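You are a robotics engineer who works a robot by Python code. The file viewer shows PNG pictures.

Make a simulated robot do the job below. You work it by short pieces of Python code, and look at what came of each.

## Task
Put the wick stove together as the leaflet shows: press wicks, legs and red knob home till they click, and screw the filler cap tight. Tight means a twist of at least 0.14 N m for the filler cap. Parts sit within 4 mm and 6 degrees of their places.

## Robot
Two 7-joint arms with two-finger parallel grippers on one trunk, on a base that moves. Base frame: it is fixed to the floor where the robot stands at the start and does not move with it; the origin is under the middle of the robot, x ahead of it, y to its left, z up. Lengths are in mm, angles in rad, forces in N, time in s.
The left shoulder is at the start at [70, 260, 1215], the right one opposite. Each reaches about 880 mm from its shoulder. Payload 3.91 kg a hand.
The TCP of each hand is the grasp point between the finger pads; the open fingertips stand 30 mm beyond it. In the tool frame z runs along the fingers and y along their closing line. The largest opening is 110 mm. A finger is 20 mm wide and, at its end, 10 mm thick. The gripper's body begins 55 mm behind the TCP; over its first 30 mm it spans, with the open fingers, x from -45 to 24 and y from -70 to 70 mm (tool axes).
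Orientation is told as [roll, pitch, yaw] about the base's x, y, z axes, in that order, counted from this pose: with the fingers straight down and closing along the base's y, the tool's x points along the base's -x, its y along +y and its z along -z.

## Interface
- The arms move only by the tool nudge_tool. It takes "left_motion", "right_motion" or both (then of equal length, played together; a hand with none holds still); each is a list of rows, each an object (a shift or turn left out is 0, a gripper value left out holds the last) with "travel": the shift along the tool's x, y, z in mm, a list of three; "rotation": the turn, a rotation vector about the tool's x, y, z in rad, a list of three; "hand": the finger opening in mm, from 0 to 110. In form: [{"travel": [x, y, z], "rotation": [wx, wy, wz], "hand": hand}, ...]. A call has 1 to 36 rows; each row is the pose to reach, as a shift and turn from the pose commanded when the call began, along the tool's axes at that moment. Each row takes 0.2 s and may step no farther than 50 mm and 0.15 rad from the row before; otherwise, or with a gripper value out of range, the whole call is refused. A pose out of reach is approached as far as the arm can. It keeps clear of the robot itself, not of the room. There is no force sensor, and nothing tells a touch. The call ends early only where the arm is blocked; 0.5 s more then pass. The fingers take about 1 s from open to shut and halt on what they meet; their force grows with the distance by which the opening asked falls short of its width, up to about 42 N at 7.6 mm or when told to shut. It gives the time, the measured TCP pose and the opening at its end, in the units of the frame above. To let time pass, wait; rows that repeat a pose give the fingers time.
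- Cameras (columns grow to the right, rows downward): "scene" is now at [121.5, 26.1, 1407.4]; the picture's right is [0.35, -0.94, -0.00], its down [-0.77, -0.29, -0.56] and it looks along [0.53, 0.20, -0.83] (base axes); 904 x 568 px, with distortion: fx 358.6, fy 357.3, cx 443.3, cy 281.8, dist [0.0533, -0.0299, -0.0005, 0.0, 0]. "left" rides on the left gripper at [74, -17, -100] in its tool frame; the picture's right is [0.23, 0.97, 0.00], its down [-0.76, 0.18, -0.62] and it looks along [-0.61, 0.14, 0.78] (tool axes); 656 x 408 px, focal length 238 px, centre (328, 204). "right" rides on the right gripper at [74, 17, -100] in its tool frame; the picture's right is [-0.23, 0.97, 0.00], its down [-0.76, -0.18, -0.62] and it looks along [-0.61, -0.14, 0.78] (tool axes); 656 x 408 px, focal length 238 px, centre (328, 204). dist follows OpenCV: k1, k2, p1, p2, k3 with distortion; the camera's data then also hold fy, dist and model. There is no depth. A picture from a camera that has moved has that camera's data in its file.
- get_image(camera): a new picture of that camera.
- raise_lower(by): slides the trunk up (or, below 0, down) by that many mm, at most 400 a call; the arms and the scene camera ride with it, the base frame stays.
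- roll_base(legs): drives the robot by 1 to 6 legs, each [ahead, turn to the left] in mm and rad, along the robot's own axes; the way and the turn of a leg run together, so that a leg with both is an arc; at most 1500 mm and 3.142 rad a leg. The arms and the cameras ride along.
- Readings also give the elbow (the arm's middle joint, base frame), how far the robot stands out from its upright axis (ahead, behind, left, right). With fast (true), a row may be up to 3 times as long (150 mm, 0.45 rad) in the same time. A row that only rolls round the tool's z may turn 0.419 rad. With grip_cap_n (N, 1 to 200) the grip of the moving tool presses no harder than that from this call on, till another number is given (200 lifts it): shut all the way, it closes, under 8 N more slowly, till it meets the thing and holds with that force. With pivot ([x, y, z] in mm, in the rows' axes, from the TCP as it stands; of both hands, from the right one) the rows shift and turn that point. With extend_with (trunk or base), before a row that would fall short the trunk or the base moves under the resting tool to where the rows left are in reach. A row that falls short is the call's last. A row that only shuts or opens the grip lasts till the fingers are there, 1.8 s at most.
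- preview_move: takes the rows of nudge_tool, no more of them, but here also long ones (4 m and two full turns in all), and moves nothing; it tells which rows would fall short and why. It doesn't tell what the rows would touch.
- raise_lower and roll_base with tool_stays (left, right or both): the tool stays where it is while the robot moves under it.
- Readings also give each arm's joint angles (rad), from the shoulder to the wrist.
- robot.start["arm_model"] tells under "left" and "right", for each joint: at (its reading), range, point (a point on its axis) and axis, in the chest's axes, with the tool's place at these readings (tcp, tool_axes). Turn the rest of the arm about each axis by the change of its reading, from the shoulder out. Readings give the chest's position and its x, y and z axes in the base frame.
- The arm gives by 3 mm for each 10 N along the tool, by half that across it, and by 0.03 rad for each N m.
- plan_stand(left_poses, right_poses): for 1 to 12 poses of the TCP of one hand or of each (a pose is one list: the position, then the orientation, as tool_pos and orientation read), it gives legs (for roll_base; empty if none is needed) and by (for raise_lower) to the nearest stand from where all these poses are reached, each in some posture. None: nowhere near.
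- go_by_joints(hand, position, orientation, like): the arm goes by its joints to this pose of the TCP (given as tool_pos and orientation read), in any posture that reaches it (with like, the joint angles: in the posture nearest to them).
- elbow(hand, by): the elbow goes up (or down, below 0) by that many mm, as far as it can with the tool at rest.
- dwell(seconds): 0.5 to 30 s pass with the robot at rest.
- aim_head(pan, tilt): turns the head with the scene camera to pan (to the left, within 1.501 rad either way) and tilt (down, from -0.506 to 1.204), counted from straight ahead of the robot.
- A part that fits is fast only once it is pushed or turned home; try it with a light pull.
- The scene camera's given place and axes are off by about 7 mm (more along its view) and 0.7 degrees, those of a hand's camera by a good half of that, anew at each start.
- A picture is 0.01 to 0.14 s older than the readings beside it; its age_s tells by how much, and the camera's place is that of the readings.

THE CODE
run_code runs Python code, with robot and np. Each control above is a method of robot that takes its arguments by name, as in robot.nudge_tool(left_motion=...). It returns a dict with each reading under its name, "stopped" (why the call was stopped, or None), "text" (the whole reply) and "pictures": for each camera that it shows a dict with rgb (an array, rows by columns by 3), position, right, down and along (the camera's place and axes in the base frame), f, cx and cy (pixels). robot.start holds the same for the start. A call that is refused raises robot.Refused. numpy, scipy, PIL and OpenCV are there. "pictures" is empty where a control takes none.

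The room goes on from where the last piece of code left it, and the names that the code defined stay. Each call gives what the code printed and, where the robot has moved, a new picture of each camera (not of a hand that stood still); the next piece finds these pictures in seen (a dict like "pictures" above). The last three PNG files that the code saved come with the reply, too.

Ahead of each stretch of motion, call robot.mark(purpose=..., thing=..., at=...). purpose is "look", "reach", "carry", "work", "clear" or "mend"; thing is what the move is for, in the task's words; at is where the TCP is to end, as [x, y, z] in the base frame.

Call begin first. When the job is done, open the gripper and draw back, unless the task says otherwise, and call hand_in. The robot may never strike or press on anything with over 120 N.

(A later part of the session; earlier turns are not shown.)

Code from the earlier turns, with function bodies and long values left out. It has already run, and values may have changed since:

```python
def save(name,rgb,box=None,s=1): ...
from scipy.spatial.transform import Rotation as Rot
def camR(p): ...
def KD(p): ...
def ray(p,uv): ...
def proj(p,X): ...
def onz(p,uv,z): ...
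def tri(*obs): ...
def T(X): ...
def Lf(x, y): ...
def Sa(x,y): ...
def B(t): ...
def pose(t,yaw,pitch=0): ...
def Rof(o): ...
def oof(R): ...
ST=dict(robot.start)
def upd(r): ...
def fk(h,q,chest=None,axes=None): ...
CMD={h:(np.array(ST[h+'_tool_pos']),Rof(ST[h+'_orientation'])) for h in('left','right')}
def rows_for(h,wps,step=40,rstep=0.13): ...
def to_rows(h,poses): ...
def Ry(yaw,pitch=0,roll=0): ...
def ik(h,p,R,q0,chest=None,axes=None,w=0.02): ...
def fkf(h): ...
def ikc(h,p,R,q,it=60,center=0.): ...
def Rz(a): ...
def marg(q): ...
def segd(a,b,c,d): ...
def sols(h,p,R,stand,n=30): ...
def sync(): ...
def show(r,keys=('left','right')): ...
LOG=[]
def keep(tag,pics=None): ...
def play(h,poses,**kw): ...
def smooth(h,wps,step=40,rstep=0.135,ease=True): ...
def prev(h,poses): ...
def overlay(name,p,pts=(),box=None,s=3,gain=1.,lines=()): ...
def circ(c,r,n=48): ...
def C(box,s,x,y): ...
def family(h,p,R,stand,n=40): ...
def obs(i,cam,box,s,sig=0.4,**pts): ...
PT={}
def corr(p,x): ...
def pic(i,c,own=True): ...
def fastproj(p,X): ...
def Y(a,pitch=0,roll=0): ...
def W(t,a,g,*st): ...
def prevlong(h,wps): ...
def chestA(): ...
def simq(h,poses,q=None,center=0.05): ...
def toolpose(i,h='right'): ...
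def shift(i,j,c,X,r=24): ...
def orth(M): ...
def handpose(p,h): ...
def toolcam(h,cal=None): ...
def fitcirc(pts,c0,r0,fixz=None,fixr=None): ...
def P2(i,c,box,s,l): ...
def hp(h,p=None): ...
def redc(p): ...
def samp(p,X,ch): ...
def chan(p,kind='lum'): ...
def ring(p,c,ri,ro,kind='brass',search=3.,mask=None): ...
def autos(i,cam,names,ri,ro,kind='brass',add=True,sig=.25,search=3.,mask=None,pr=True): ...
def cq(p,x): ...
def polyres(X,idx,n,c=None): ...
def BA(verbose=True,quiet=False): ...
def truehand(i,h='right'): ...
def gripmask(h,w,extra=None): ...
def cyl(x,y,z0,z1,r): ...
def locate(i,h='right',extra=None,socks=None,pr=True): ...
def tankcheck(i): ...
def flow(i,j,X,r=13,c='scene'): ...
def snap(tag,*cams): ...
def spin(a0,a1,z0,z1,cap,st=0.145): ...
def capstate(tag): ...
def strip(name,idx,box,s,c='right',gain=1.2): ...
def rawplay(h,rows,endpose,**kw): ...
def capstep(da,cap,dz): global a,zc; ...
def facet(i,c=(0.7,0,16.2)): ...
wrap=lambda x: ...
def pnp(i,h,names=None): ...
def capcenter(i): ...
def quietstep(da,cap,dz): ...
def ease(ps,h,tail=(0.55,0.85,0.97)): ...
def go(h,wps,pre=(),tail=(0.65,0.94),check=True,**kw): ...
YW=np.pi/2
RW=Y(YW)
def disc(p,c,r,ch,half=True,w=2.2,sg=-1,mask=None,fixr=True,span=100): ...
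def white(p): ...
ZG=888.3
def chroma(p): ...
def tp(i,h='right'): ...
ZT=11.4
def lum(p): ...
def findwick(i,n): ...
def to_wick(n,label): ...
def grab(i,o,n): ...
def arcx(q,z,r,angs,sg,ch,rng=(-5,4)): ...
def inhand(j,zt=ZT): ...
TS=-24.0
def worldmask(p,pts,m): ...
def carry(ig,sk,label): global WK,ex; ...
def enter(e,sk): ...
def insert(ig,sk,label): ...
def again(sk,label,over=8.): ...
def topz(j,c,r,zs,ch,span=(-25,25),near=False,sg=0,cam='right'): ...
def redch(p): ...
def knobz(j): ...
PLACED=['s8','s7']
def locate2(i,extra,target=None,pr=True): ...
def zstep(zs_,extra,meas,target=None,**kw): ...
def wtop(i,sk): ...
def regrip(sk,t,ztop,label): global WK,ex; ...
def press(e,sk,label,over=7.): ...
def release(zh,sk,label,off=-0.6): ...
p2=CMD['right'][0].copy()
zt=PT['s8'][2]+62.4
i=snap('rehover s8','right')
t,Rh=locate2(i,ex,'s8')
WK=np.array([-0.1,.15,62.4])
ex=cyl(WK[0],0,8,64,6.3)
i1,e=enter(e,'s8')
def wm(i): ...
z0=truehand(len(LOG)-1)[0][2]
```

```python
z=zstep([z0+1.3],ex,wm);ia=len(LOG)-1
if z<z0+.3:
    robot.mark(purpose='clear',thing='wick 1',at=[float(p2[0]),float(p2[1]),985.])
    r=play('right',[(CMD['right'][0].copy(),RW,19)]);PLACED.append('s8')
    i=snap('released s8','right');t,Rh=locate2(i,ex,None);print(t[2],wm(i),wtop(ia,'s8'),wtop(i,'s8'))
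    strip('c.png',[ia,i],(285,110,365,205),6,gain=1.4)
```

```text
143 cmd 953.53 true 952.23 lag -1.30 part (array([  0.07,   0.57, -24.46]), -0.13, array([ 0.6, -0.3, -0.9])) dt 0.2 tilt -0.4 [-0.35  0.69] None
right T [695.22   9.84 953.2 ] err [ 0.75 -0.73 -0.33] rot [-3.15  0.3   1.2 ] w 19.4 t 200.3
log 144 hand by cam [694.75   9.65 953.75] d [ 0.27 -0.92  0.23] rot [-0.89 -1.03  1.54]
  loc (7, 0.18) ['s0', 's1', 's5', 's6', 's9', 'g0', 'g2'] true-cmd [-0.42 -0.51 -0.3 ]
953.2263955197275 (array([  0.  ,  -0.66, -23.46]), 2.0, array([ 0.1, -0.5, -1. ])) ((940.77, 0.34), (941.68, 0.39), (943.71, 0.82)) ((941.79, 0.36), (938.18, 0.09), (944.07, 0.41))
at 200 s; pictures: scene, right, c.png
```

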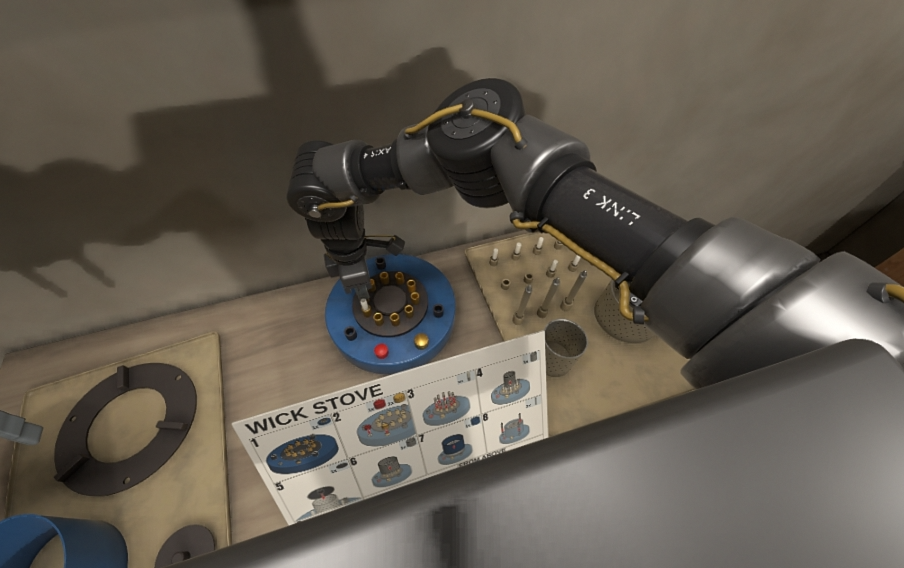

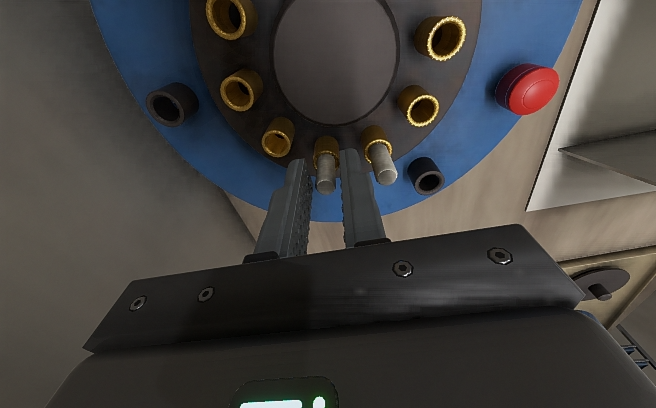

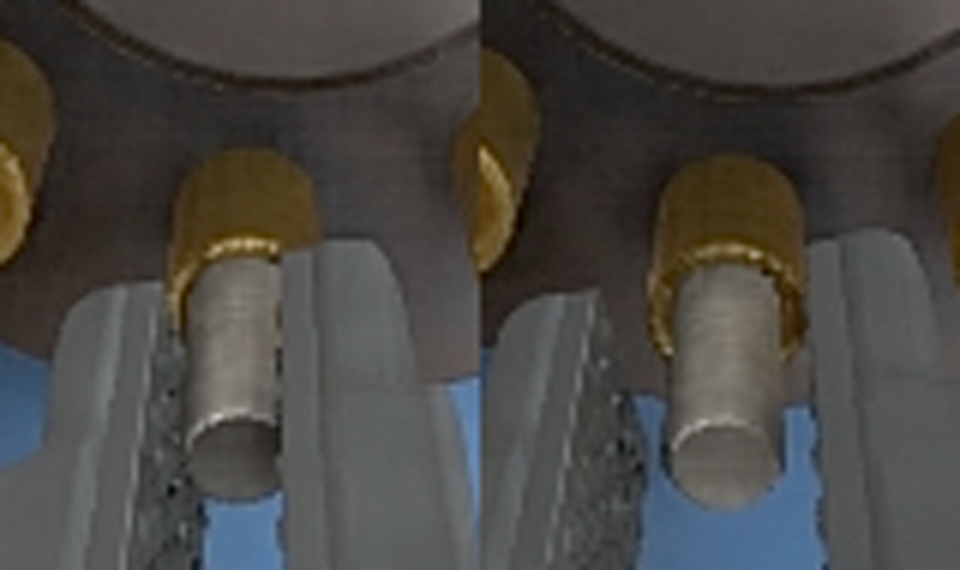

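```python
t0=T(CMD['right'][0]);tg=T(PT['s7'])+[0.9,0.0,0]
robot.mark(purpose='mend',thing='wick 2 (loose: grip again)',at=[float(x) for x in B((tg[0],tg[1],954))])
r=play('right',[(B(p_),RW,g) for p_,g in (((t0[0],t0[1],964),19),((t0[0],t0[1],980),20),((t0[0]-10,t0[1],985),21),((tg[0]+5,tg[1],984),22),((tg[0],tg[1],979),22),((tg[0],tg[1],977.3),22),((tg[0],tg[1],977),22))])
i=snap('hover s7 empty','right');t,Rh=locate2(i,None);print('hand-socket',T(t-PT['s7']),wtop(i,'s8'),wtop(i,'s7'),knobz(i))
if np.linalg.norm((t-PT['s7'])[:2])<2:
    i,e=regrip('s7',t,943.2,'wick 2')
    strip('c.png',[i-1,i],(265,110,365,205),6,gain=1.4)
```

```text
right T [661.79   9.9  977.  ] err [ 0.18 -0.94  0.  ] rot [-0.3  -3.15  3.21] w 21.7 t 202.0
log 145 hand by cam [660.93  10.43 976.91] d [-0.68 -0.41 -0.09] rot [ 0.74 -3.31  1.87]
  loc (6, 0.12) ['s0', 's1', 's5', 's6', 's9', 'g0'] true-cmd [-0.88  0.35  0.18]
hand-socket [ 0.02  0.35 62.88] ((941.84, 0.34), (941.37, -0.02), (944.11, 0.35)) ((943.38, 0.36), (943.04, -0.18), (945.79, 0.22)) (901.44, -0.49)
right T [660.73  10.66 954.  ] err [-0.86  0.1   0.  ] rot [-2.25 -3.6   3.21] w 10.3 t 203.5
right T [661.59   9.94 979.  ] err [ 0.   -0.61 -0.6 ] rot [-2.25 -3.6   3.21] w 10.3 t 204.9
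log 146 hand by cam [660.46  10.53 979.44] d [-1.13 -0.02 -0.17] rot [ 0.06 -1.83  1.25]
  loc (6, 0.13) ['s0', 's1', 's5', 's6', 's9', 'g0'] true-cmd [-1.03 -0.67  0.18]
hover tip-socket [-0.14 -0.38  3.08] inhand ((-1.05, 0.39), (-0.84, 0.73)) w 10.3
at 205 s; pictures: scene, right, c.png
```

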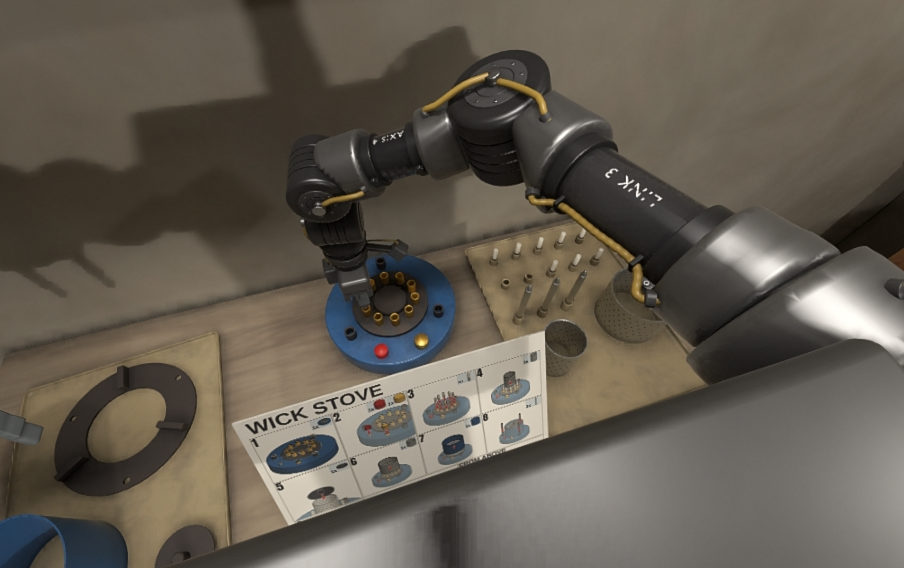

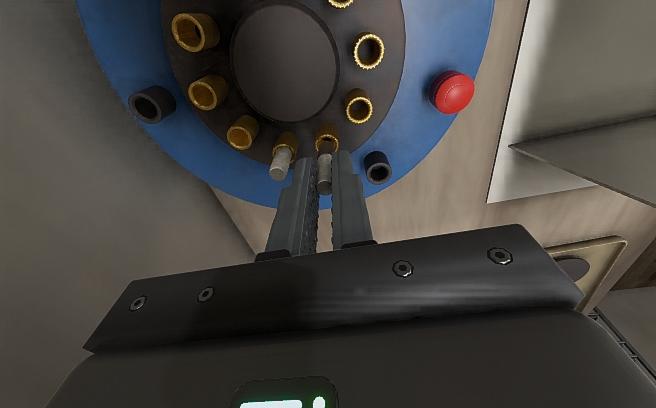

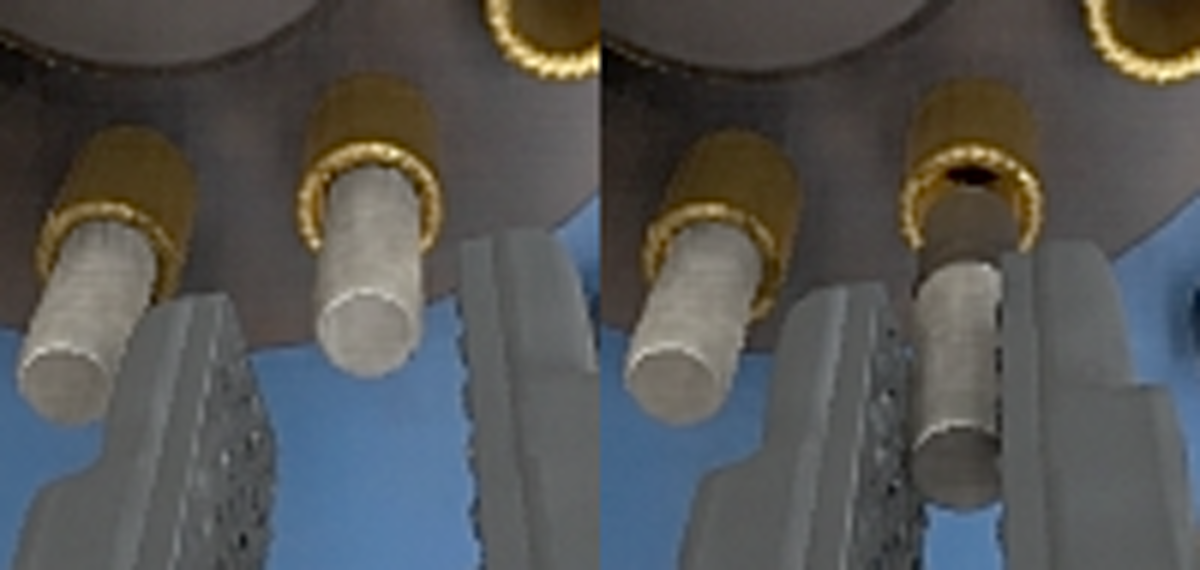

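```python
RES={}
def seat(e,sk,label,over=7.):
    i1,e=enter(e,sk);Lin=truehand(i1)[0][2]-CMD['right'][0][2]
    if not(e[2]<-5.5 and np.linalg.norm(e[:2])<1.3): print('CHECK enter');strip('c.png',[i1-1,i1],(285,110,365,205),6,gain=1.4);return False
    i2,e,zh=press(e,sk,label,over)
    if abs(e[2]-TS)>1.3: print('CHECK depth');strip('c.png',[i1,i2],(285,110,365,205),6,gain=1.4);return False
    p2=CMD['right'][0].copy();off=float(np.clip(1.05-Lin,-.3,1.0))
    robot.mark(purpose='work',thing=label+' (light pull to check)',at=[float(p2[0]),float(p2[1]),float(zh+off)])
    r=play('right',[(np.r_[p2[:2],z],RW,0) for z in (zh+off-1.2,zh+off-.3,zh+off)])
    ia=snap('pull '+sk,'right');t,Rh=locate2(ia,ex,sk,False);za=t[2]
    if za>zh+.35: print('CHECK came up',za-zh);return False
    robot.mark(purpose='clear',thing=label,at=[float(p2[0]),float(p2[1]),985.])
    r=play('right',[(CMD['right'][0].copy(),RW,19)])
    if sk not in PLACED: PLACED.append(sk)
    i=snap('released '+sk,'right');t,Rh=locate2(i,ex,None,False)
    print('\nLin %.2f hand z: pressed %.2f pulled %.2f released %.2f (cmd %.2f) SPRING %.2f'%(Lin,zh,za,t[2],zh+off,t[2]-za));print(' pulled',wtop(ia,sk));print(' released',wtop(i,sk))
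    RES[sk]=(t[2]-za,wtop(ia,sk),wtop(i,sk),i)
    strip('c.png',[i1,ia,i],(285,110,365,205),5,gain=1.4);return True
ok=seat(e,'s7','wick 2')
```

```text
right T [662.23  12.26 970.2 ] err [0.49 1.32 0.68] rot [-2.25 -3.6   3.21] w 10.3 t 206.3
log 147 hand by cam [660.99   9.74 969.78] d [-0.74 -1.19  0.25] rot [-0.29 -5.53 -0.43]
  loc (7, 0.13) ['s0', 's1', 's5', 's6', 's9', 'g0', 'g2'] true-cmd [-1.21 -0.12  0.15]
in tip-socket [-0.01  0.61 -7.03]
right T [662.25  11.03 952.7 ] err [0.51 0.39 2.6 ] rot [-2.25 -3.6   1.21] w 10.3 t 208.1
log 148 hand by cam [660.64   9.43 953.61] d [-1.1 -1.2  3.5] rot [-0.68 -3.4   1.84]
  loc (7, 0.16) ['s0', 's1', 's5', 's6', 's9', 'g0', 'g2'] true-cmd [-0.98 -0.26  2.44]
press tip-socket [  0.07   0.12 -24.16] hand z 952.55 inhand (-1.08, 0.3) ((941.33, 0.34), (942.02, 0.3), (944.1, 0.63))
right T [662.35  11.   952.7 ] err [ 0.61  0.37 -0.75] rot [-2.7  -1.65  3.21] w 10.3 t 208.8
log 149 hand by cam [660.63   9.42 953.6 ] d [-1.11 -1.21  0.15] rot [-0.65 -2.64  2.25]
right T [659.83  10.76 953.3 ] err [-1.91  0.13 -0.15] rot [-2.7  -1.65  3.21] w 19.3 t 209.6
log 150 hand by cam [660.26  10.99 954.44] d [-1.48  0.36  0.98] rot [ 0.01 -2.04  1.5 ]

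Lin 0.15 hand z: pressed 952.55 pulled 952.59 released 954.65 (cmd 953.45) SPRING 2.06
 pulled ((941.3, 0.34), (942.05, 0.31), (944.1, 0.63))
 released ((943.11, 0.36), (943.6, 0.11), (945.48, 0.48))
at 210 s; pictures: scene, right, c.png
```

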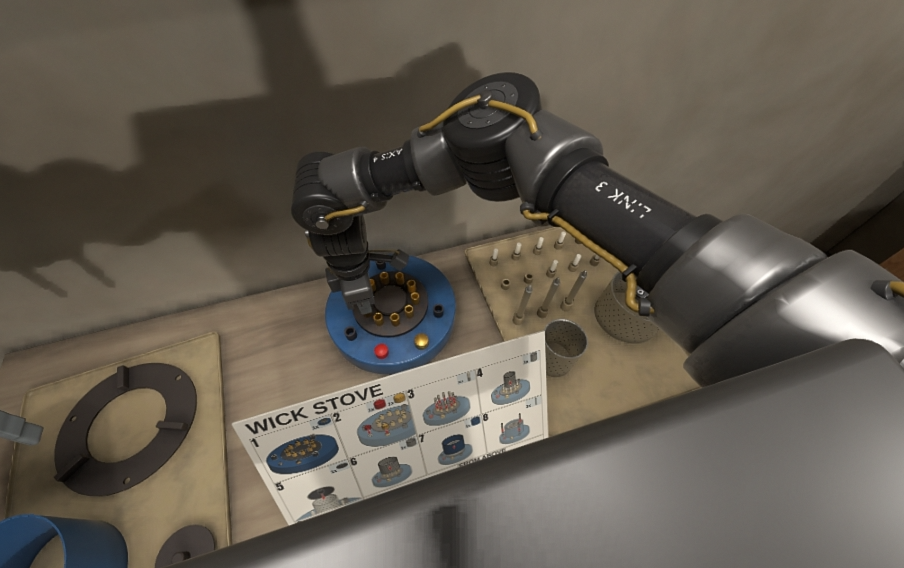

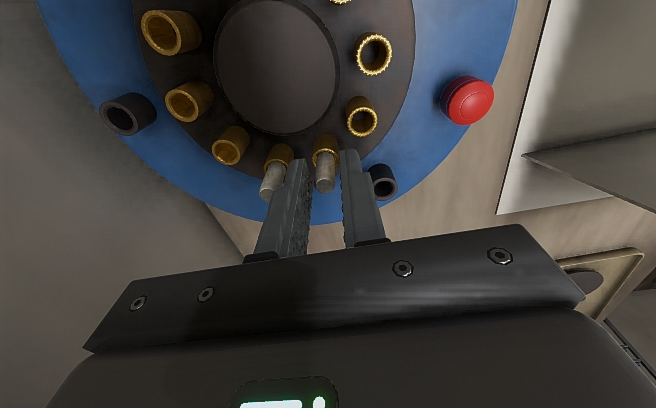

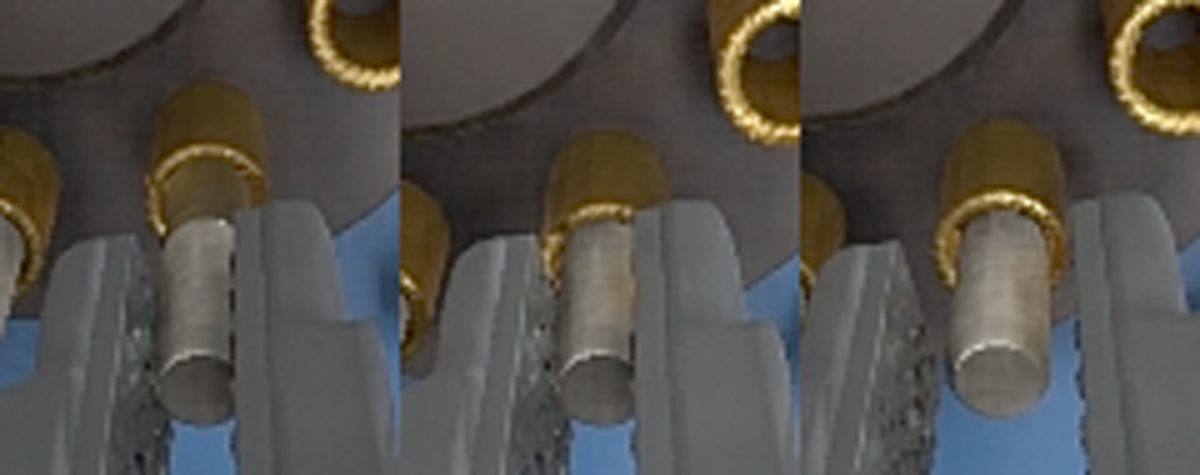

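```python
def seat(e,sk,label,over=8.):
    i1,e=enter(e,sk)
    if not(e[2]<-5.5 and np.linalg.norm(e[:2])<1.3): print('CHECK enter');strip('c.png',[i1-1,i1],(285,110,365,205),6,gain=1.4);return False
    i2,e,zh=press(e,sk,label,over)
    if abs(e[2]-TS)>1.3: print('CHECK depth');strip('c.png',[i1,i2],(285,110,365,205),6,gain=1.4);return False
    p2=CMD['right'][0].copy()
    robot.mark(purpose='clear',thing=label,at=[float(p2[0]),float(p2[1]),985.])
    r=play('right',[(CMD['right'][0].copy(),RW,19)])
    if sk not in PLACED: PLACED.append(sk)
    i=snap('released '+sk,'right');t,Rh=locate2(i,ex,None,False)
    print('\nhand z: pressed %.2f released %.2f (cmd %.2f)'%(zh,t[2],p2[2]));print(' pressed',wtop(i2,sk));print(' released',wtop(i,sk))
    RES[sk]=(T(e),wtop(i2,sk),wtop(i,sk),i)
    strip('c.png',[i1,i2,i],(285,110,365,205),5,gain=1.4);return True
def press(e,sk,label,over=8.):
    p2=CMD['right'][0]-e*[1,1,0]*.5;zs=PT[sk][2]+TS+62.4
    robot.mark(purpose='work',thing=label+' (press home)',at=[float(p2[0]),float(p2[1]),float(zs)])
    r=play('right',[(np.r_[p2[:2],z],RW,0) for z in (961,zs+2,zs-2.5,zs-over+1,zs-over,zs-over+2.5,zs-3.0,zs-2.2)])
    i=snap('press '+sk,'right');t,Rh=locate2(i,ex,sk);e=t+Rh@WK-PT[sk];print('press tip-socket',T(e),'hand z %.2f'%t[2],'inhand',inhand(i)[0]);return i,e,t[2]
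def reclear(sk,label):
    global WK,ex
    p=CMD['right'][0].copy();zt=PT[sk][2]+62.4
    robot.mark(purpose='mend',thing=label+' (lift clear, press home again)',at=[float(p[0]),float(p[1]),float(zt+TS)])
    r=play('right',[(p,RW,0)],grip_cap_n=200)
    if sk in PLACED: PLACED.remove(sk)
    r=play('right',[(np.r_[p[:2],zt+z],RW,0) for z in (-16,-2,6,4.5,3.7,3.5)])
    i=snap('rehover '+sk,'right');(xt,_),(xb,_)=inhand(i);WK=np.array([xb+.25,.15,62.4]);ex=cyl(WK[0],0,8,64,6.3)
    t,Rh=locate2(i,ex,sk);e=t+Rh@WK-PT[sk];print('hover tip-socket',T(e),'inhand',inhand(i),'w',ST['right_grip_width']);return i,e
i,e=reclear('s7','wick 2')
if np.linalg.norm(e[:2])<2.5 and 1.5<e[2]<6: ok=seat(e,'s7','wick 2')
```

```text
right T [659.88  10.95 953.4 ] err [-1.86  0.32 -0.05] rot [-2.7  -1.65  3.21] w 10.4 t 210.4
right T [661.81   9.08 980.7 ] err [ 0.07 -1.56  0.5 ] rot [-2.7  -1.65  1.21] w 10.4 t 211.8
log 151 hand by cam [661.39   9.92 980.57] d [-0.35 -0.71  0.36] rot [-0.62 -0.67  0.68]
  loc (8, 0.16) ['s0', 's1', 's5', 's6', 's7', 's9', 'g0', 'g2'] true-cmd [-0.55 -0.09  0.94]
hover tip-socket [ 0.39 -0.85  4.44] inhand ((0.45, 0.35), (0.32, 0.72)) w 10.4
right T [660.49  10.5  969.6 ] err [-0.86 -0.97  0.83] rot [-4.65 -2.1   3.21] w 10.4 t 213.1
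log 152 hand by cam [660.75  12.5  970.05] d [-0.6   1.03  1.28] rot [-1.2  -2.2   1.46]
  loc (7, 0.11) ['s0', 's1', 's5', 's6', 's9', 'g0', 'g2'] true-cmd [-0.87  0.12  0.55]
in tip-socket [-0.24  0.1  -7.38]
right T [661.07  10.78 953.5 ] err [-0.41 -0.65  3.  ] rot [-0.84 -5.32 -0.79] w 10.4 t 214.7
log 153 hand by cam [661.01  11.53 954.13] d [-0.46  0.1   3.63] rot [-0.67 -4.66 -0.4 ]
  loc (7, 0.1) ['s0', 's1', 's5', 's6', 's9', 'g0', 'g2'] true-cmd [-0.85 -0.31  3.17]
press tip-socket [  0.05  -0.33 -23.03] hand z 953.67 inhand (0.38, 0.3)
right T [661.    11.82 950.  ] err [-0.47  0.4  -0.5 ] rot [-2.84  3.45  0.2 ] w 19.2 t 215.3
log 154 hand by cam [660.42  11.13 950.44] d [-1.05 -0.29 -0.06] rot [ 0.13  4.05 -0.13]

hand z: pressed 953.67 released 950.17 (cmd 950.50)
 pressed ((941.37, 0.34), (942.11, 0.31), (944.21, 0.65))
 released ((941.71, 0.37), (942.19, 0.18), (944.07, 0.72))
at 215 s; pictures: scene, right, c.png
```

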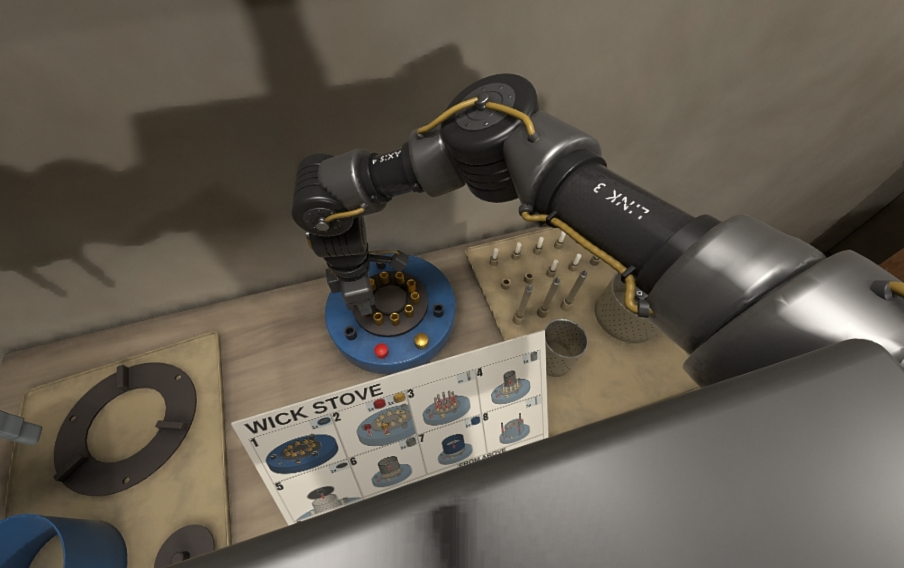

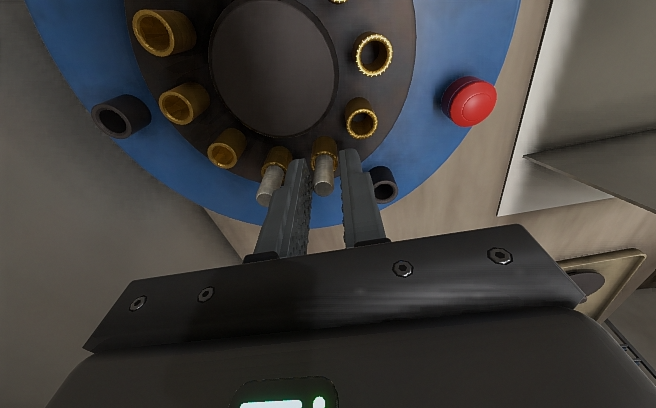

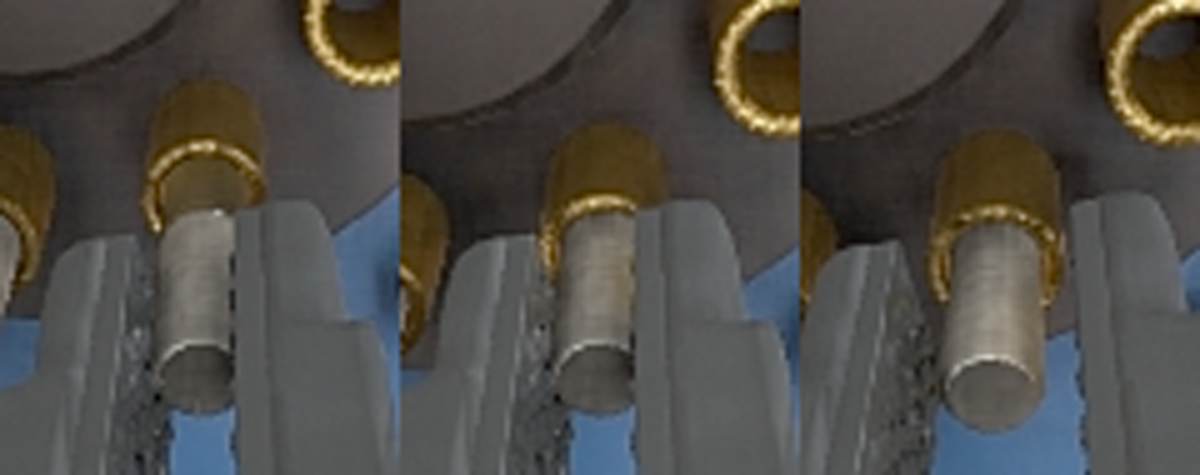

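```python
def to_wick(n,label):
    t0=T(CMD['right'][0]);w=T(PT[n])
    robot.mark(purpose='reach',thing=label,at=[float(x) for x in B((w[0],w[1],ZG))])
    xm=max(0.5*(t0[0]+w[0]),672)
    r=go('right',[W((t0[0]+(xm-t0[0])*.05,t0[1]-8,992),YW,21),W((t0[0]+(xm-t0[0])*.4,t0[1]-55,1000),YW,23),W((xm,min(-200,0.5*(t0[1]+w[1])),992),YW,24),W((w[0]+1,w[1]+12,950),YW,24),W((w[0]+1,w[1]-1,922),YW,24)],pre=[(B((t0[0],t0[1],t0[2]+12)),RW,19),(B((t0[0],t0[1],980)),RW,20)],step=45)
    i=snap(n+' hover','right','scene');o=findwick(i,n);t,Rh=truehand(i);print('found',T(o[0]-PT[n]),o[1:],'in tool',Rh.T@(o[0]-t));return i,o
def grab(i,o,n):
    t,Rh=truehand(i);p0=CMD['right'][0]+(o[0]-t)*[1,1,0]*0.6
    r=play('right',[(np.r_[p0[:2],z],RW,g) for z,g in ((909,22),(896,20),(889.5,19),(ZG,19),(ZG,0))])
    ig=snap(n+' grip','right');print('in hand',inhand(ig),'w',ST['right_grip_width']);return ig
i,o=to_wick('w0','wick 3')
```

```text
right T [ 757.44 -316.67  922.  ] err [ 0.96 -1.08  0.  ] rot [-0.45  1.95  2.2 ] w 23.5 t 218.4
log 155 hand by cam [ 757.15 -315.33  922.9 ] d [0.67 0.25 0.9 ] rot [-0.21  5.09  0.88]
found [-0.11  1.16  0.  ] (np.float64(5.400293626291854), 41, np.float64(0.04563082935706797)) in tool [-1.92  1.54 45.75]
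at 218 s; pictures: scene, right
```

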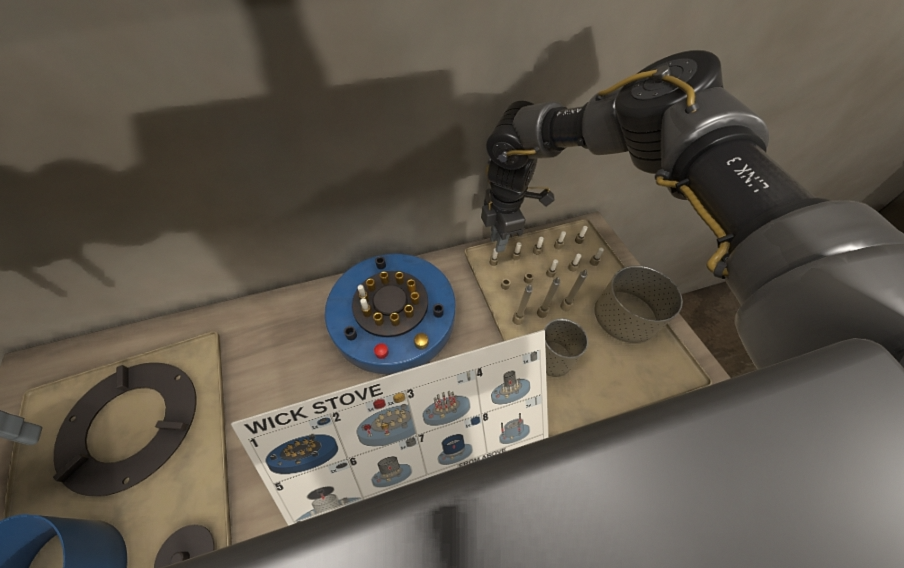

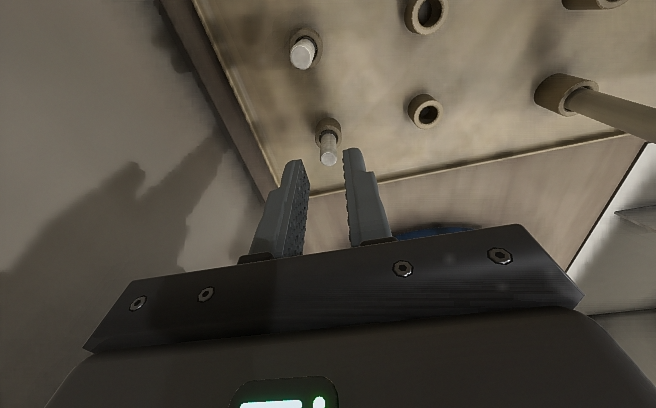

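```python
def insert(ig,sk,label):
    i,e=carry(ig,sk,label)
    if np.linalg.norm(e[:2])<2.5 and 1.5<e[2]<6: return seat(e,sk,label)
    print('CHECK hover');strip('c.png',[i],(285,110,365,205),8,gain=1.4);return False
ig=grab(i,o,'w0');ok=insert(ig,'s9','wick 3');print(ok)
```

```text
right T [ 755.75 -314.64  887.6 ] err [ 0.33 -0.2  -0.7 ] rot [-2.4  1.5  0.2] w 10.4 t 220.0
log 156 hand by cam [ 755.05 -314.56  888.31] d [-0.36 -0.12  0.01] rot [-1.74  3.37  1.13]
in hand ((-0.57, 0.4), (-0.28, 0.51)) w 10.4
inhand -0.57 -0.28
right T [722.69  -9.07 979.  ] err [ 0.12 -0.06 -0.54] rot [-1.2   0.75  2.2 ] w 10.4 t 223.2
log 157 hand by cam [722.44  -8.8  979.77] d [-0.13  0.21  0.23] rot [-1.44  1.49  0.97]
  loc (7, 0.15) ['s0', 's1', 's5', 's6', 's9', 'g0', 'g2'] true-cmd [-0.9   0.7  -0.45]
hover tip-socket [0.58 0.45 2.35] inhand ((-0.56, 0.4), (-0.25, 0.71))
right T [722.53  -9.34 968.4 ] err [ 0.53  0.13 -1.79] rot [0.75 1.2  2.2 ] w 10.4 t 224.4
log 158 hand by cam [721.63  -8.55 971.2 ] d [-0.36  0.91  1.01] rot [4.51 2.24 1.41]
  loc (6, 0.13) ['s0', 's1', 's5', 's6', 'g0', 'g2'] true-cmd [-0.86  0.22  0.87]
in tip-socket [ 0.03 -0.16 -5.68]
right T [722.54  -9.75 952.4 ] err [ 0.56 -0.36  1.86] rot [-0.75 -1.2   2.2 ] w 10.4 t 226.4
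log 159 hand by cam [720.61  -9.05 952.66] d [-1.37  0.33  2.12] rot [0.8  0.13 1.06]
  loc (6, 0.16) ['s0', 's1', 's5', 's6', 'g0', 'g2'] true-cmd [-1.03  0.76  1.7 ]
press tip-socket [ -0.02   0.3  -24.5 ] hand z 952.23 inhand (-0.59, 0.35)
right T [722.4  -10.33 950.3 ] err [ 0.42 -0.95 -0.24] rot [-0.75 -1.2   0.2 ] w 19.0 t 227.2
log 160 hand by cam [721.14 -10.46 951.81] d [-0.84 -1.08  1.28] rot [-0.02 -0.92  0.98]

hand z: pressed 952.23 released 950.91 (cmd 950.54)
 pressed ((941.06, 0.36), (941.93, 0.34), (943.92, 0.72))
 released ((942.0, 0.38), (942.42, 0.06), (944.16, 0.46))
True
at 227 s; pictures: scene, right, c.png
```

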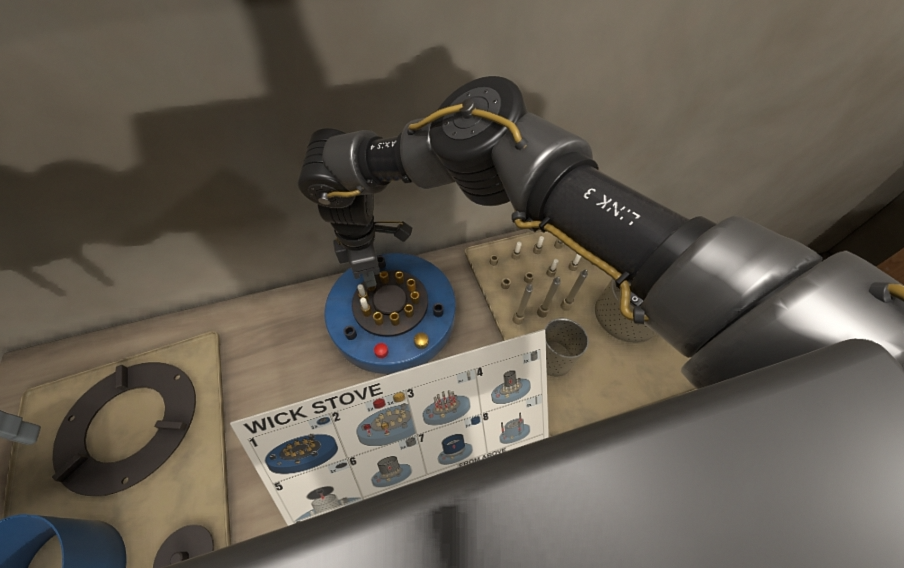

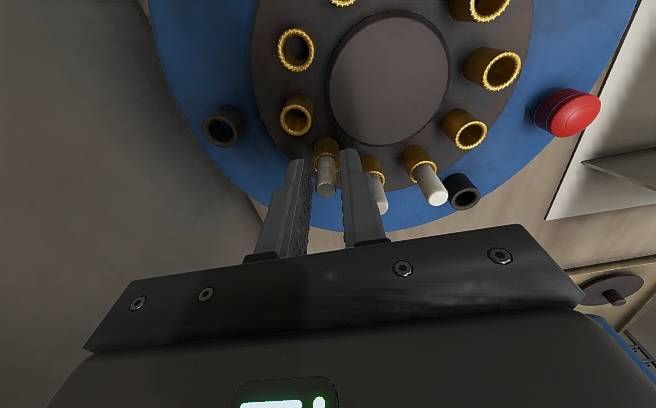

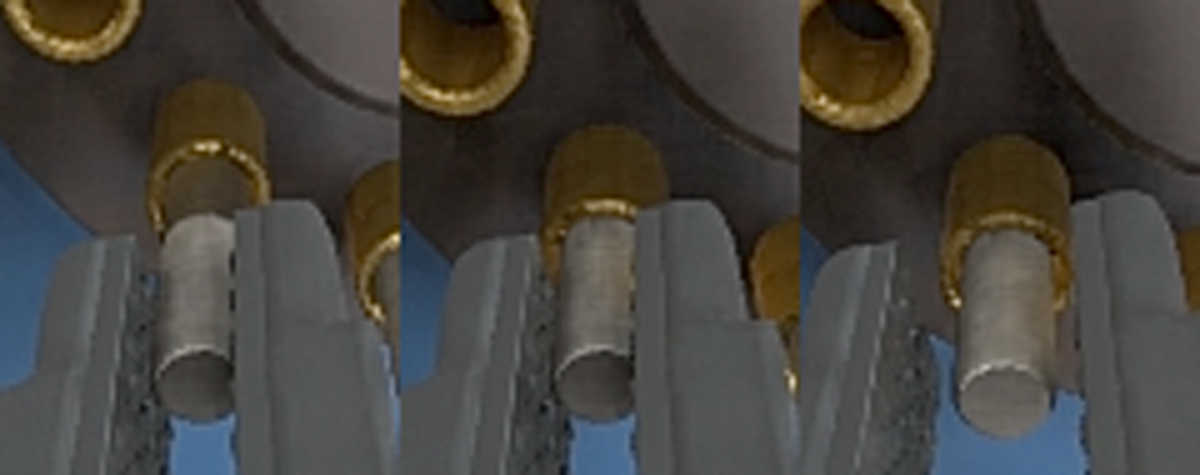

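```python
def one(n,sk,label):
    i,o=to_wick(n,label);t,Rh=truehand(i);d=Rh.T@(o[0]-t)
    if o[2]<25 or o[3]>.15 or np.linalg.norm(d[:2])>4: print('CHECK wick');return False
    ig=grab(i,o,n)
    if not 9.5<ST['right_grip_width']<11.5: print('CHECK grip');return False
    return insert(ig,sk,label)
print(one('w7','s6','wick 4'))
```

```text
right T [ 681.68 -437.    921.5 ] err [-1.18 -0.27 -0.5 ] rot [ 1.2  -0.75  2.2 ] w 23.2 t 230.7
log 161 hand by cam [ 680.76 -436.66  921.19] d [-2.1   0.07 -0.81] rot [ 2.33 -1.13  2.78]
found [ 0.17 -0.81  0.  ] (np.float64(5.400087228296137), 41, np.float64(0.0570592990884502)) in tool [-0.02 -1.23 44.03]
right T [ 682.93 -435.13  888.6 ] err [-0.7   1.52  0.3 ] rot [3.67 1.87 2.21] w 10.3 t 232.5
log 162 hand by cam [ 681.18 -436.04  887.19] d [-2.45  0.62 -1.11] rot [2.73 0.58 2.16]
in hand ((-1.05, 0.31), (-0.69, 0.69)) w 10.3
inhand -1.05 -0.69
right T [634.8   -9.88 979.6 ] err [-0.72 -0.59  0.09] rot [3.67 1.87 2.21] w 10.3 t 236.6
log 163 hand by cam [634.24  -8.6  979.04] d [-1.27  0.69 -0.47] rot [4.85 1.21 2.35]
  loc (8, 0.12) ['s0', 's1', 's2', 's3', 's4', 's5', 's6', 'g0'] true-cmd [-1.04  0.85  0.3 ]
hover tip-socket [0.5  0.97 3.1 ] inhand ((-1.05, 0.41), (-0.77, 0.65))
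right T [634.39 -10.3  968.6 ] err [-0.63 -0.04 -0.81] rot [3.67 1.87 2.21] w 10.3 t 237.8
log 164 hand by cam [635.31  -9.69 970.65] d [0.29 0.58 1.24] rot [ 3.31 -0.08  2.03]
  loc (7, 0.16) ['s0', 's1', 's2', 's3', 's4', 's5', 'g0'] true-cmd [-0.99  0.54  0.71]
in tip-socket [ 0.06 -0.4  -6.59]
right T [635.04 -10.14 953.2 ] err [ 0.06 -0.08  2.69] rot [ 4.12 -0.08  2.2 ] w 10.3 t 239.7
log 165 hand by cam [634.05  -8.27 953.45] d [-0.94  1.79  2.94] rot [ 3.29 -0.19  1.47]
  loc (7, 0.22) ['s0', 's1', 's2', 's3', 's4', 's5', 'g0'] true-cmd [-1.14  0.76  2.43]
press tip-socket [ -0.08  -0.   -23.77] hand z 952.94 inhand (-1.14, 0.27)
right T [634.55  -9.61 950.8 ] err [-0.44  0.45  0.29] rot [3.67 1.87 4.21] w 19.0 t 240.5
log 166 hand by cam [633.67  -9.1  951.58] d [-1.32  0.96  1.07] rot [ 1.94 -1.93  5.21]

hand z: pressed 952.94 released 951.41 (cmd 950.51)
 pressed ((941.77, 0.27), (942.34, 0.27), (944.19, 0.56))
 released ((941.92, 0.3), (942.3, 0.13), (944.1, 0.62))
True
at 241 s; pictures: scene, right, c.png
```

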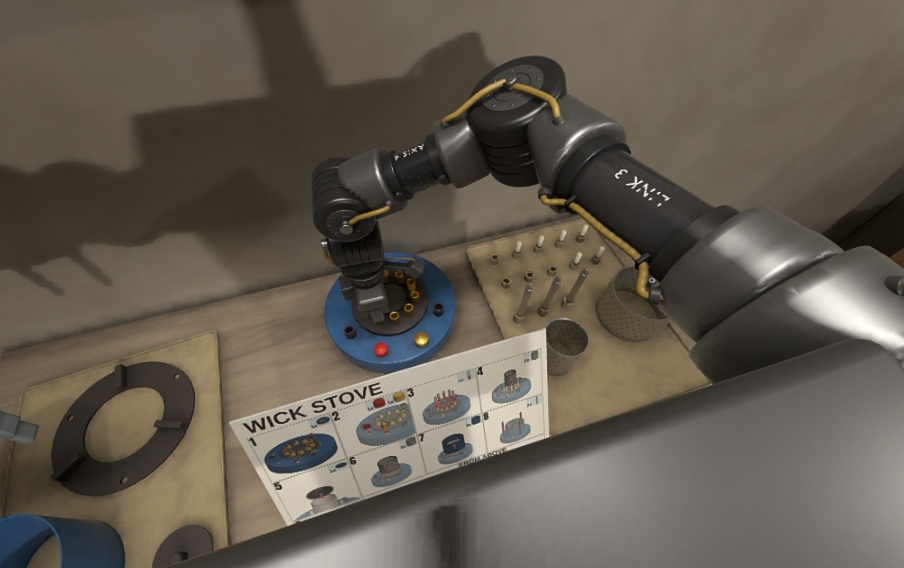

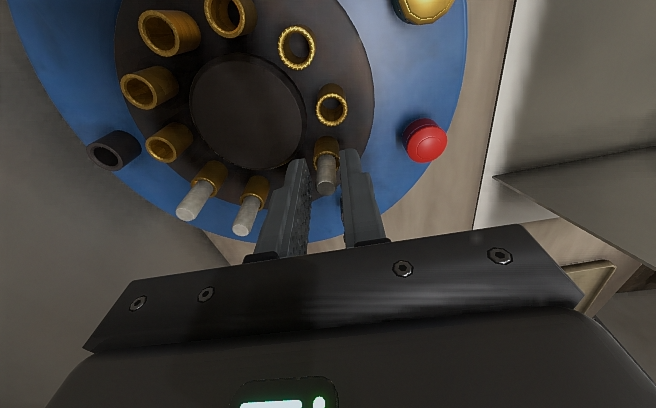

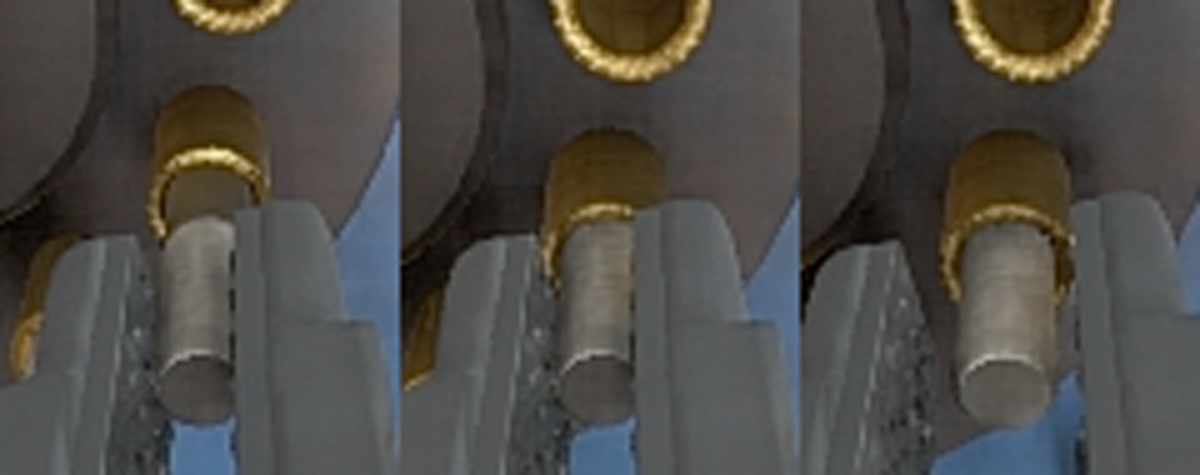

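```python
BIAS=np.array([-1.05,0.6,0.3])
print(one('w1','s0','wick 5'))
```

```text
right T [ 757.73 -375.93  923.  ] err [ 0.79 -0.55  1.  ] rot [ 4.12 -0.08  2.2 ] w 23.5 t 243.8
log 167 hand by cam [ 755.9  -375.16  924.18] d [-1.03  0.22  2.18] rot [ 3.5  -1.31  1.02]
found [0.31 1.47 0.  ] (np.float64(5.400486572695349), 41, np.float64(0.08153371181492375)) in tool [-2.09 -0.28 47.03]
right T [ 758.01 -372.92  889.5 ] err [0.87 1.11 1.2 ] rot [3.67 1.87 2.21] w 10.3 t 245.4
log 168 hand by cam [ 755.87 -374.07  889.42] d [-1.27 -0.04  1.12] rot [4.47 0.48 3.43]
in hand ((0.48, 0.24), (0.72, 0.34)) w 10.3
inhand 0.48 0.72
right T [732.98 -41.68 979.8 ] err [ 0.71 -1.61 -0.16] rot [3.23 3.82 2.21] w 10.3 t 248.9
log 169 hand by cam [731.53 -41.64 980.16] d [-0.73 -1.56  0.2 ] rot [3.92 1.64 1.93]
  loc (7, 0.11) ['s1', 's2', 's3', 's4', 's5', 'g0', 'g2'] true-cmd [-1.2  -0.97  0.03]
hover tip-socket [-0.24 -1.28  3.22] inhand ((0.49, 0.36), (0.7, 0.75))
right T [731.44 -39.89 970.9 ] err [-1.06 -1.1   1.16] rot [-0.45  1.95  3.2 ] w 10.3 t 250.1
log 170 hand by cam [730.97 -38.48 969.9 ] d [-1.53  0.31  0.16] rot [0.1  0.6  2.46]
  loc (7, 0.14) ['s1', 's2', 's3', 's4', 's5', 'g0', 'g2'] true-cmd [-1.43 -0.28  0.8 ]
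in tip-socket [-0.16  0.46 -6.23]
right T [732.76 -39.48 952.5 ] err [ 0.19 -0.46  1.94] rot [1.5  2.4  1.21] w 10.3 t 251.8
log 171 hand by cam [731.66 -39.48 952.59] d [-0.92 -0.45  2.03] rot [4.   0.38 1.67]
  loc (7, 0.11) ['s1', 's2', 's3', 's4', 's5', 'g0', 'g2'] true-cmd [-1.36 -0.76  2.49]
press tip-socket [ -0.02  -0.03 -23.71] hand z 953.06 inhand (-2.01, 0.08)
right T [733.44 -39.22 951.9 ] err [ 0.86 -0.2   1.34] rot [1.5  2.4  3.21] w 19.2 t 252.7
log 172 hand by cam [732.48 -37.13 951.89] d [-0.09  1.89  1.33] rot [2.76 0.71 1.87]

hand z: pressed 953.06 released 950.98 (cmd 950.56)
 pressed ((944.94, 0.21), (944.73, 0.1), (944.24, 0.84))
 released ((945.12, 0.23), (941.98, -0.23), (944.19, 0.55))
True
at 253 s; pictures: scene, right, c.png
```

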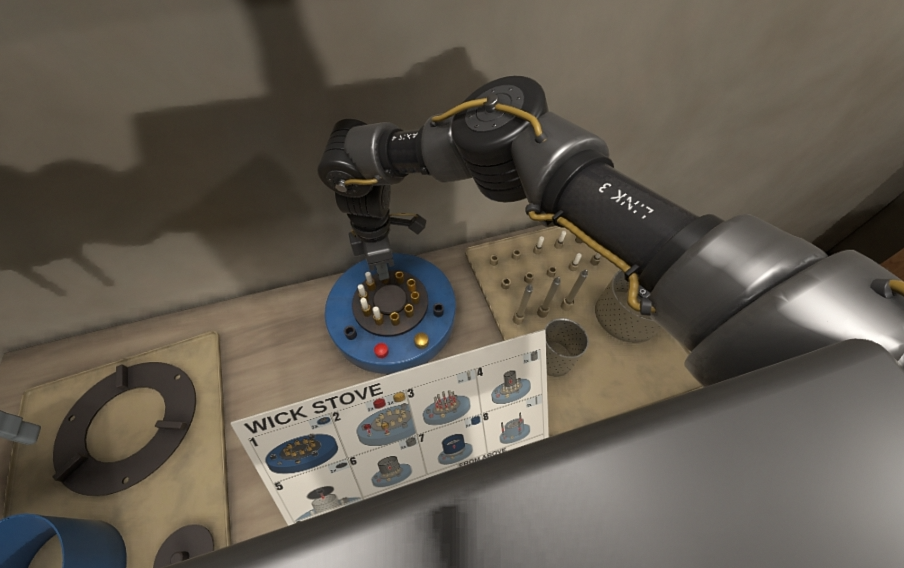

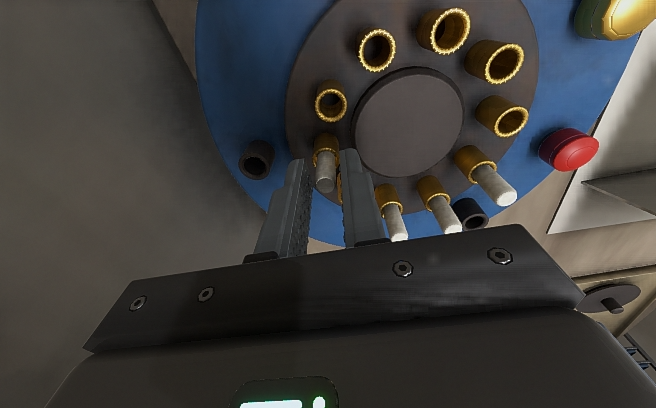

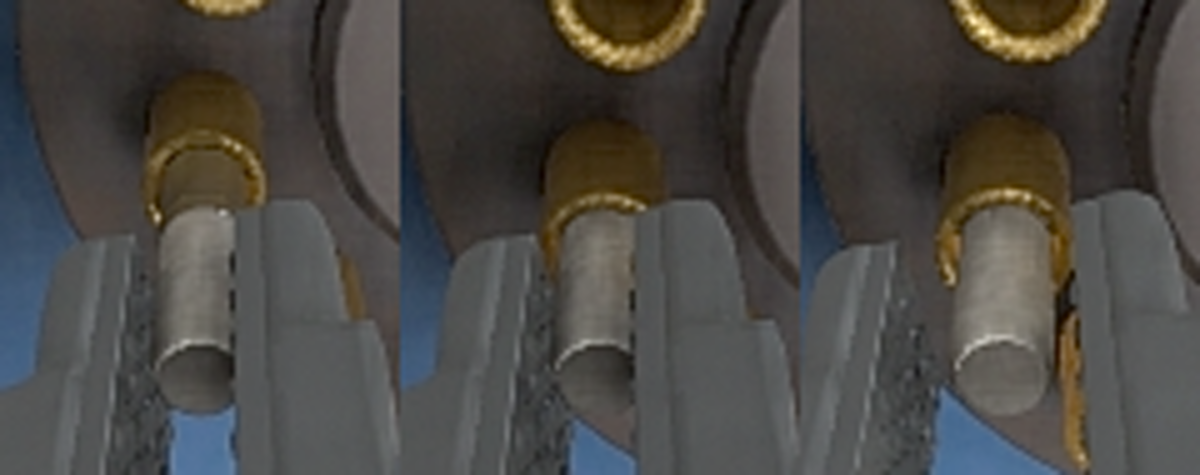

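```python
BIAS=np.array([-1.1,0.2,0.3])
print(one('w8','s5','wick 6'))
```

```text
right T [ 685.   -498.29  921.8 ] err [ 0.85 -1.49 -0.2 ] rot [0.  0.  5.2] w 23.6 t 256.2
log 173 hand by cam [ 685.04 -497.13  921.55] d [ 0.9  -0.34 -0.45] rot [ 0.38 -1.03  3.77]
found [ 0.57 -0.33  0.  ] (np.float64(5.400573610240201), 41, np.float64(0.06242048383878274)) in tool [-0.99  1.37 44.38]
right T [ 683.9 -496.8  889.1] err [ 0.55 -0.62  0.8 ] rot [-1.43  1.72  5.2 ] w 10.3 t 258.0
log 174 hand by cam [ 683.93 -496.14  890.11] d [0.59 0.04 1.81] rot [-1.34 -0.32  3.37]
in hand ((-1.06, 0.33), (-0.86, 0.53)) w 10.3
inhand -1.06 -0.86
right T [626.07 -41.73 980.1 ] err [ 1.36 -0.66  0.15] rot [3.9 0.9 2.2] w 10.3 t 262.2
log 175 hand by cam [623.88 -39.5  981.04] d [-0.84  1.57  1.08] rot [3.5  1.42 3.94]
  loc (6, 0.14) ['s1', 's2', 's3', 's4', 's5', 'g0'] true-cmd [-0.8   0.39  0.39]
hover tip-socket [0.21 0.39 3.59] inhand ((-1.04, 0.48), (-0.86, 0.68))
right T [623.63 -42.1  969.5 ] err [-0.88 -0.64  0.14] rot [1.95 0.45 2.2 ] w 10.3 t 263.5
log 176 hand by cam [622.98 -40.75 968.62] d [-1.52  0.71 -0.74] rot [ 2.88 -0.35  1.01]
  loc (5, 0.15) ['s1', 's2', 's3', 's4', 'g0'] true-cmd [-1.03  0.62  0.37]
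in tip-socket [-0.03  0.23 -7.02]
right T [623.92 -42.16 953.  ] err [-0.6  -0.59  2.45] rot [1.95 0.45 2.2 ] w 10.3 t 265.3
log 177 hand by cam [623.91 -40.74 953.14] d [-0.61  0.84  2.58] rot [ 2.79 -1.71  2.81]
  loc (5, 0.1) ['s1', 's2', 's3', 's4', 'g0'] true-cmd [-1.05  0.58  2.05]
press tip-socket [ -0.06   0.05 -24.14] hand z 952.61 inhand (-0.7, 0.19)
right T [625.53 -41.4  949.8 ] err [ 1.01  0.17 -0.75] rot [1.72 1.42 2.2 ] w 19.4 t 265.9
log 178 hand by cam [625.26 -40.58 951.6 ] d [0.74 1.   1.05] rot [2.93 0.84 2.36]

hand z: pressed 952.61 released 950.58 (cmd 950.55)
 pressed ((944.26, 0.24), (942.6, -0.43), (943.81, 0.56))
 released ((941.83, -0.2), (941.97, -0.31), (944.13, 0.5))
True
at 266 s; pictures: scene, right, c.png
```

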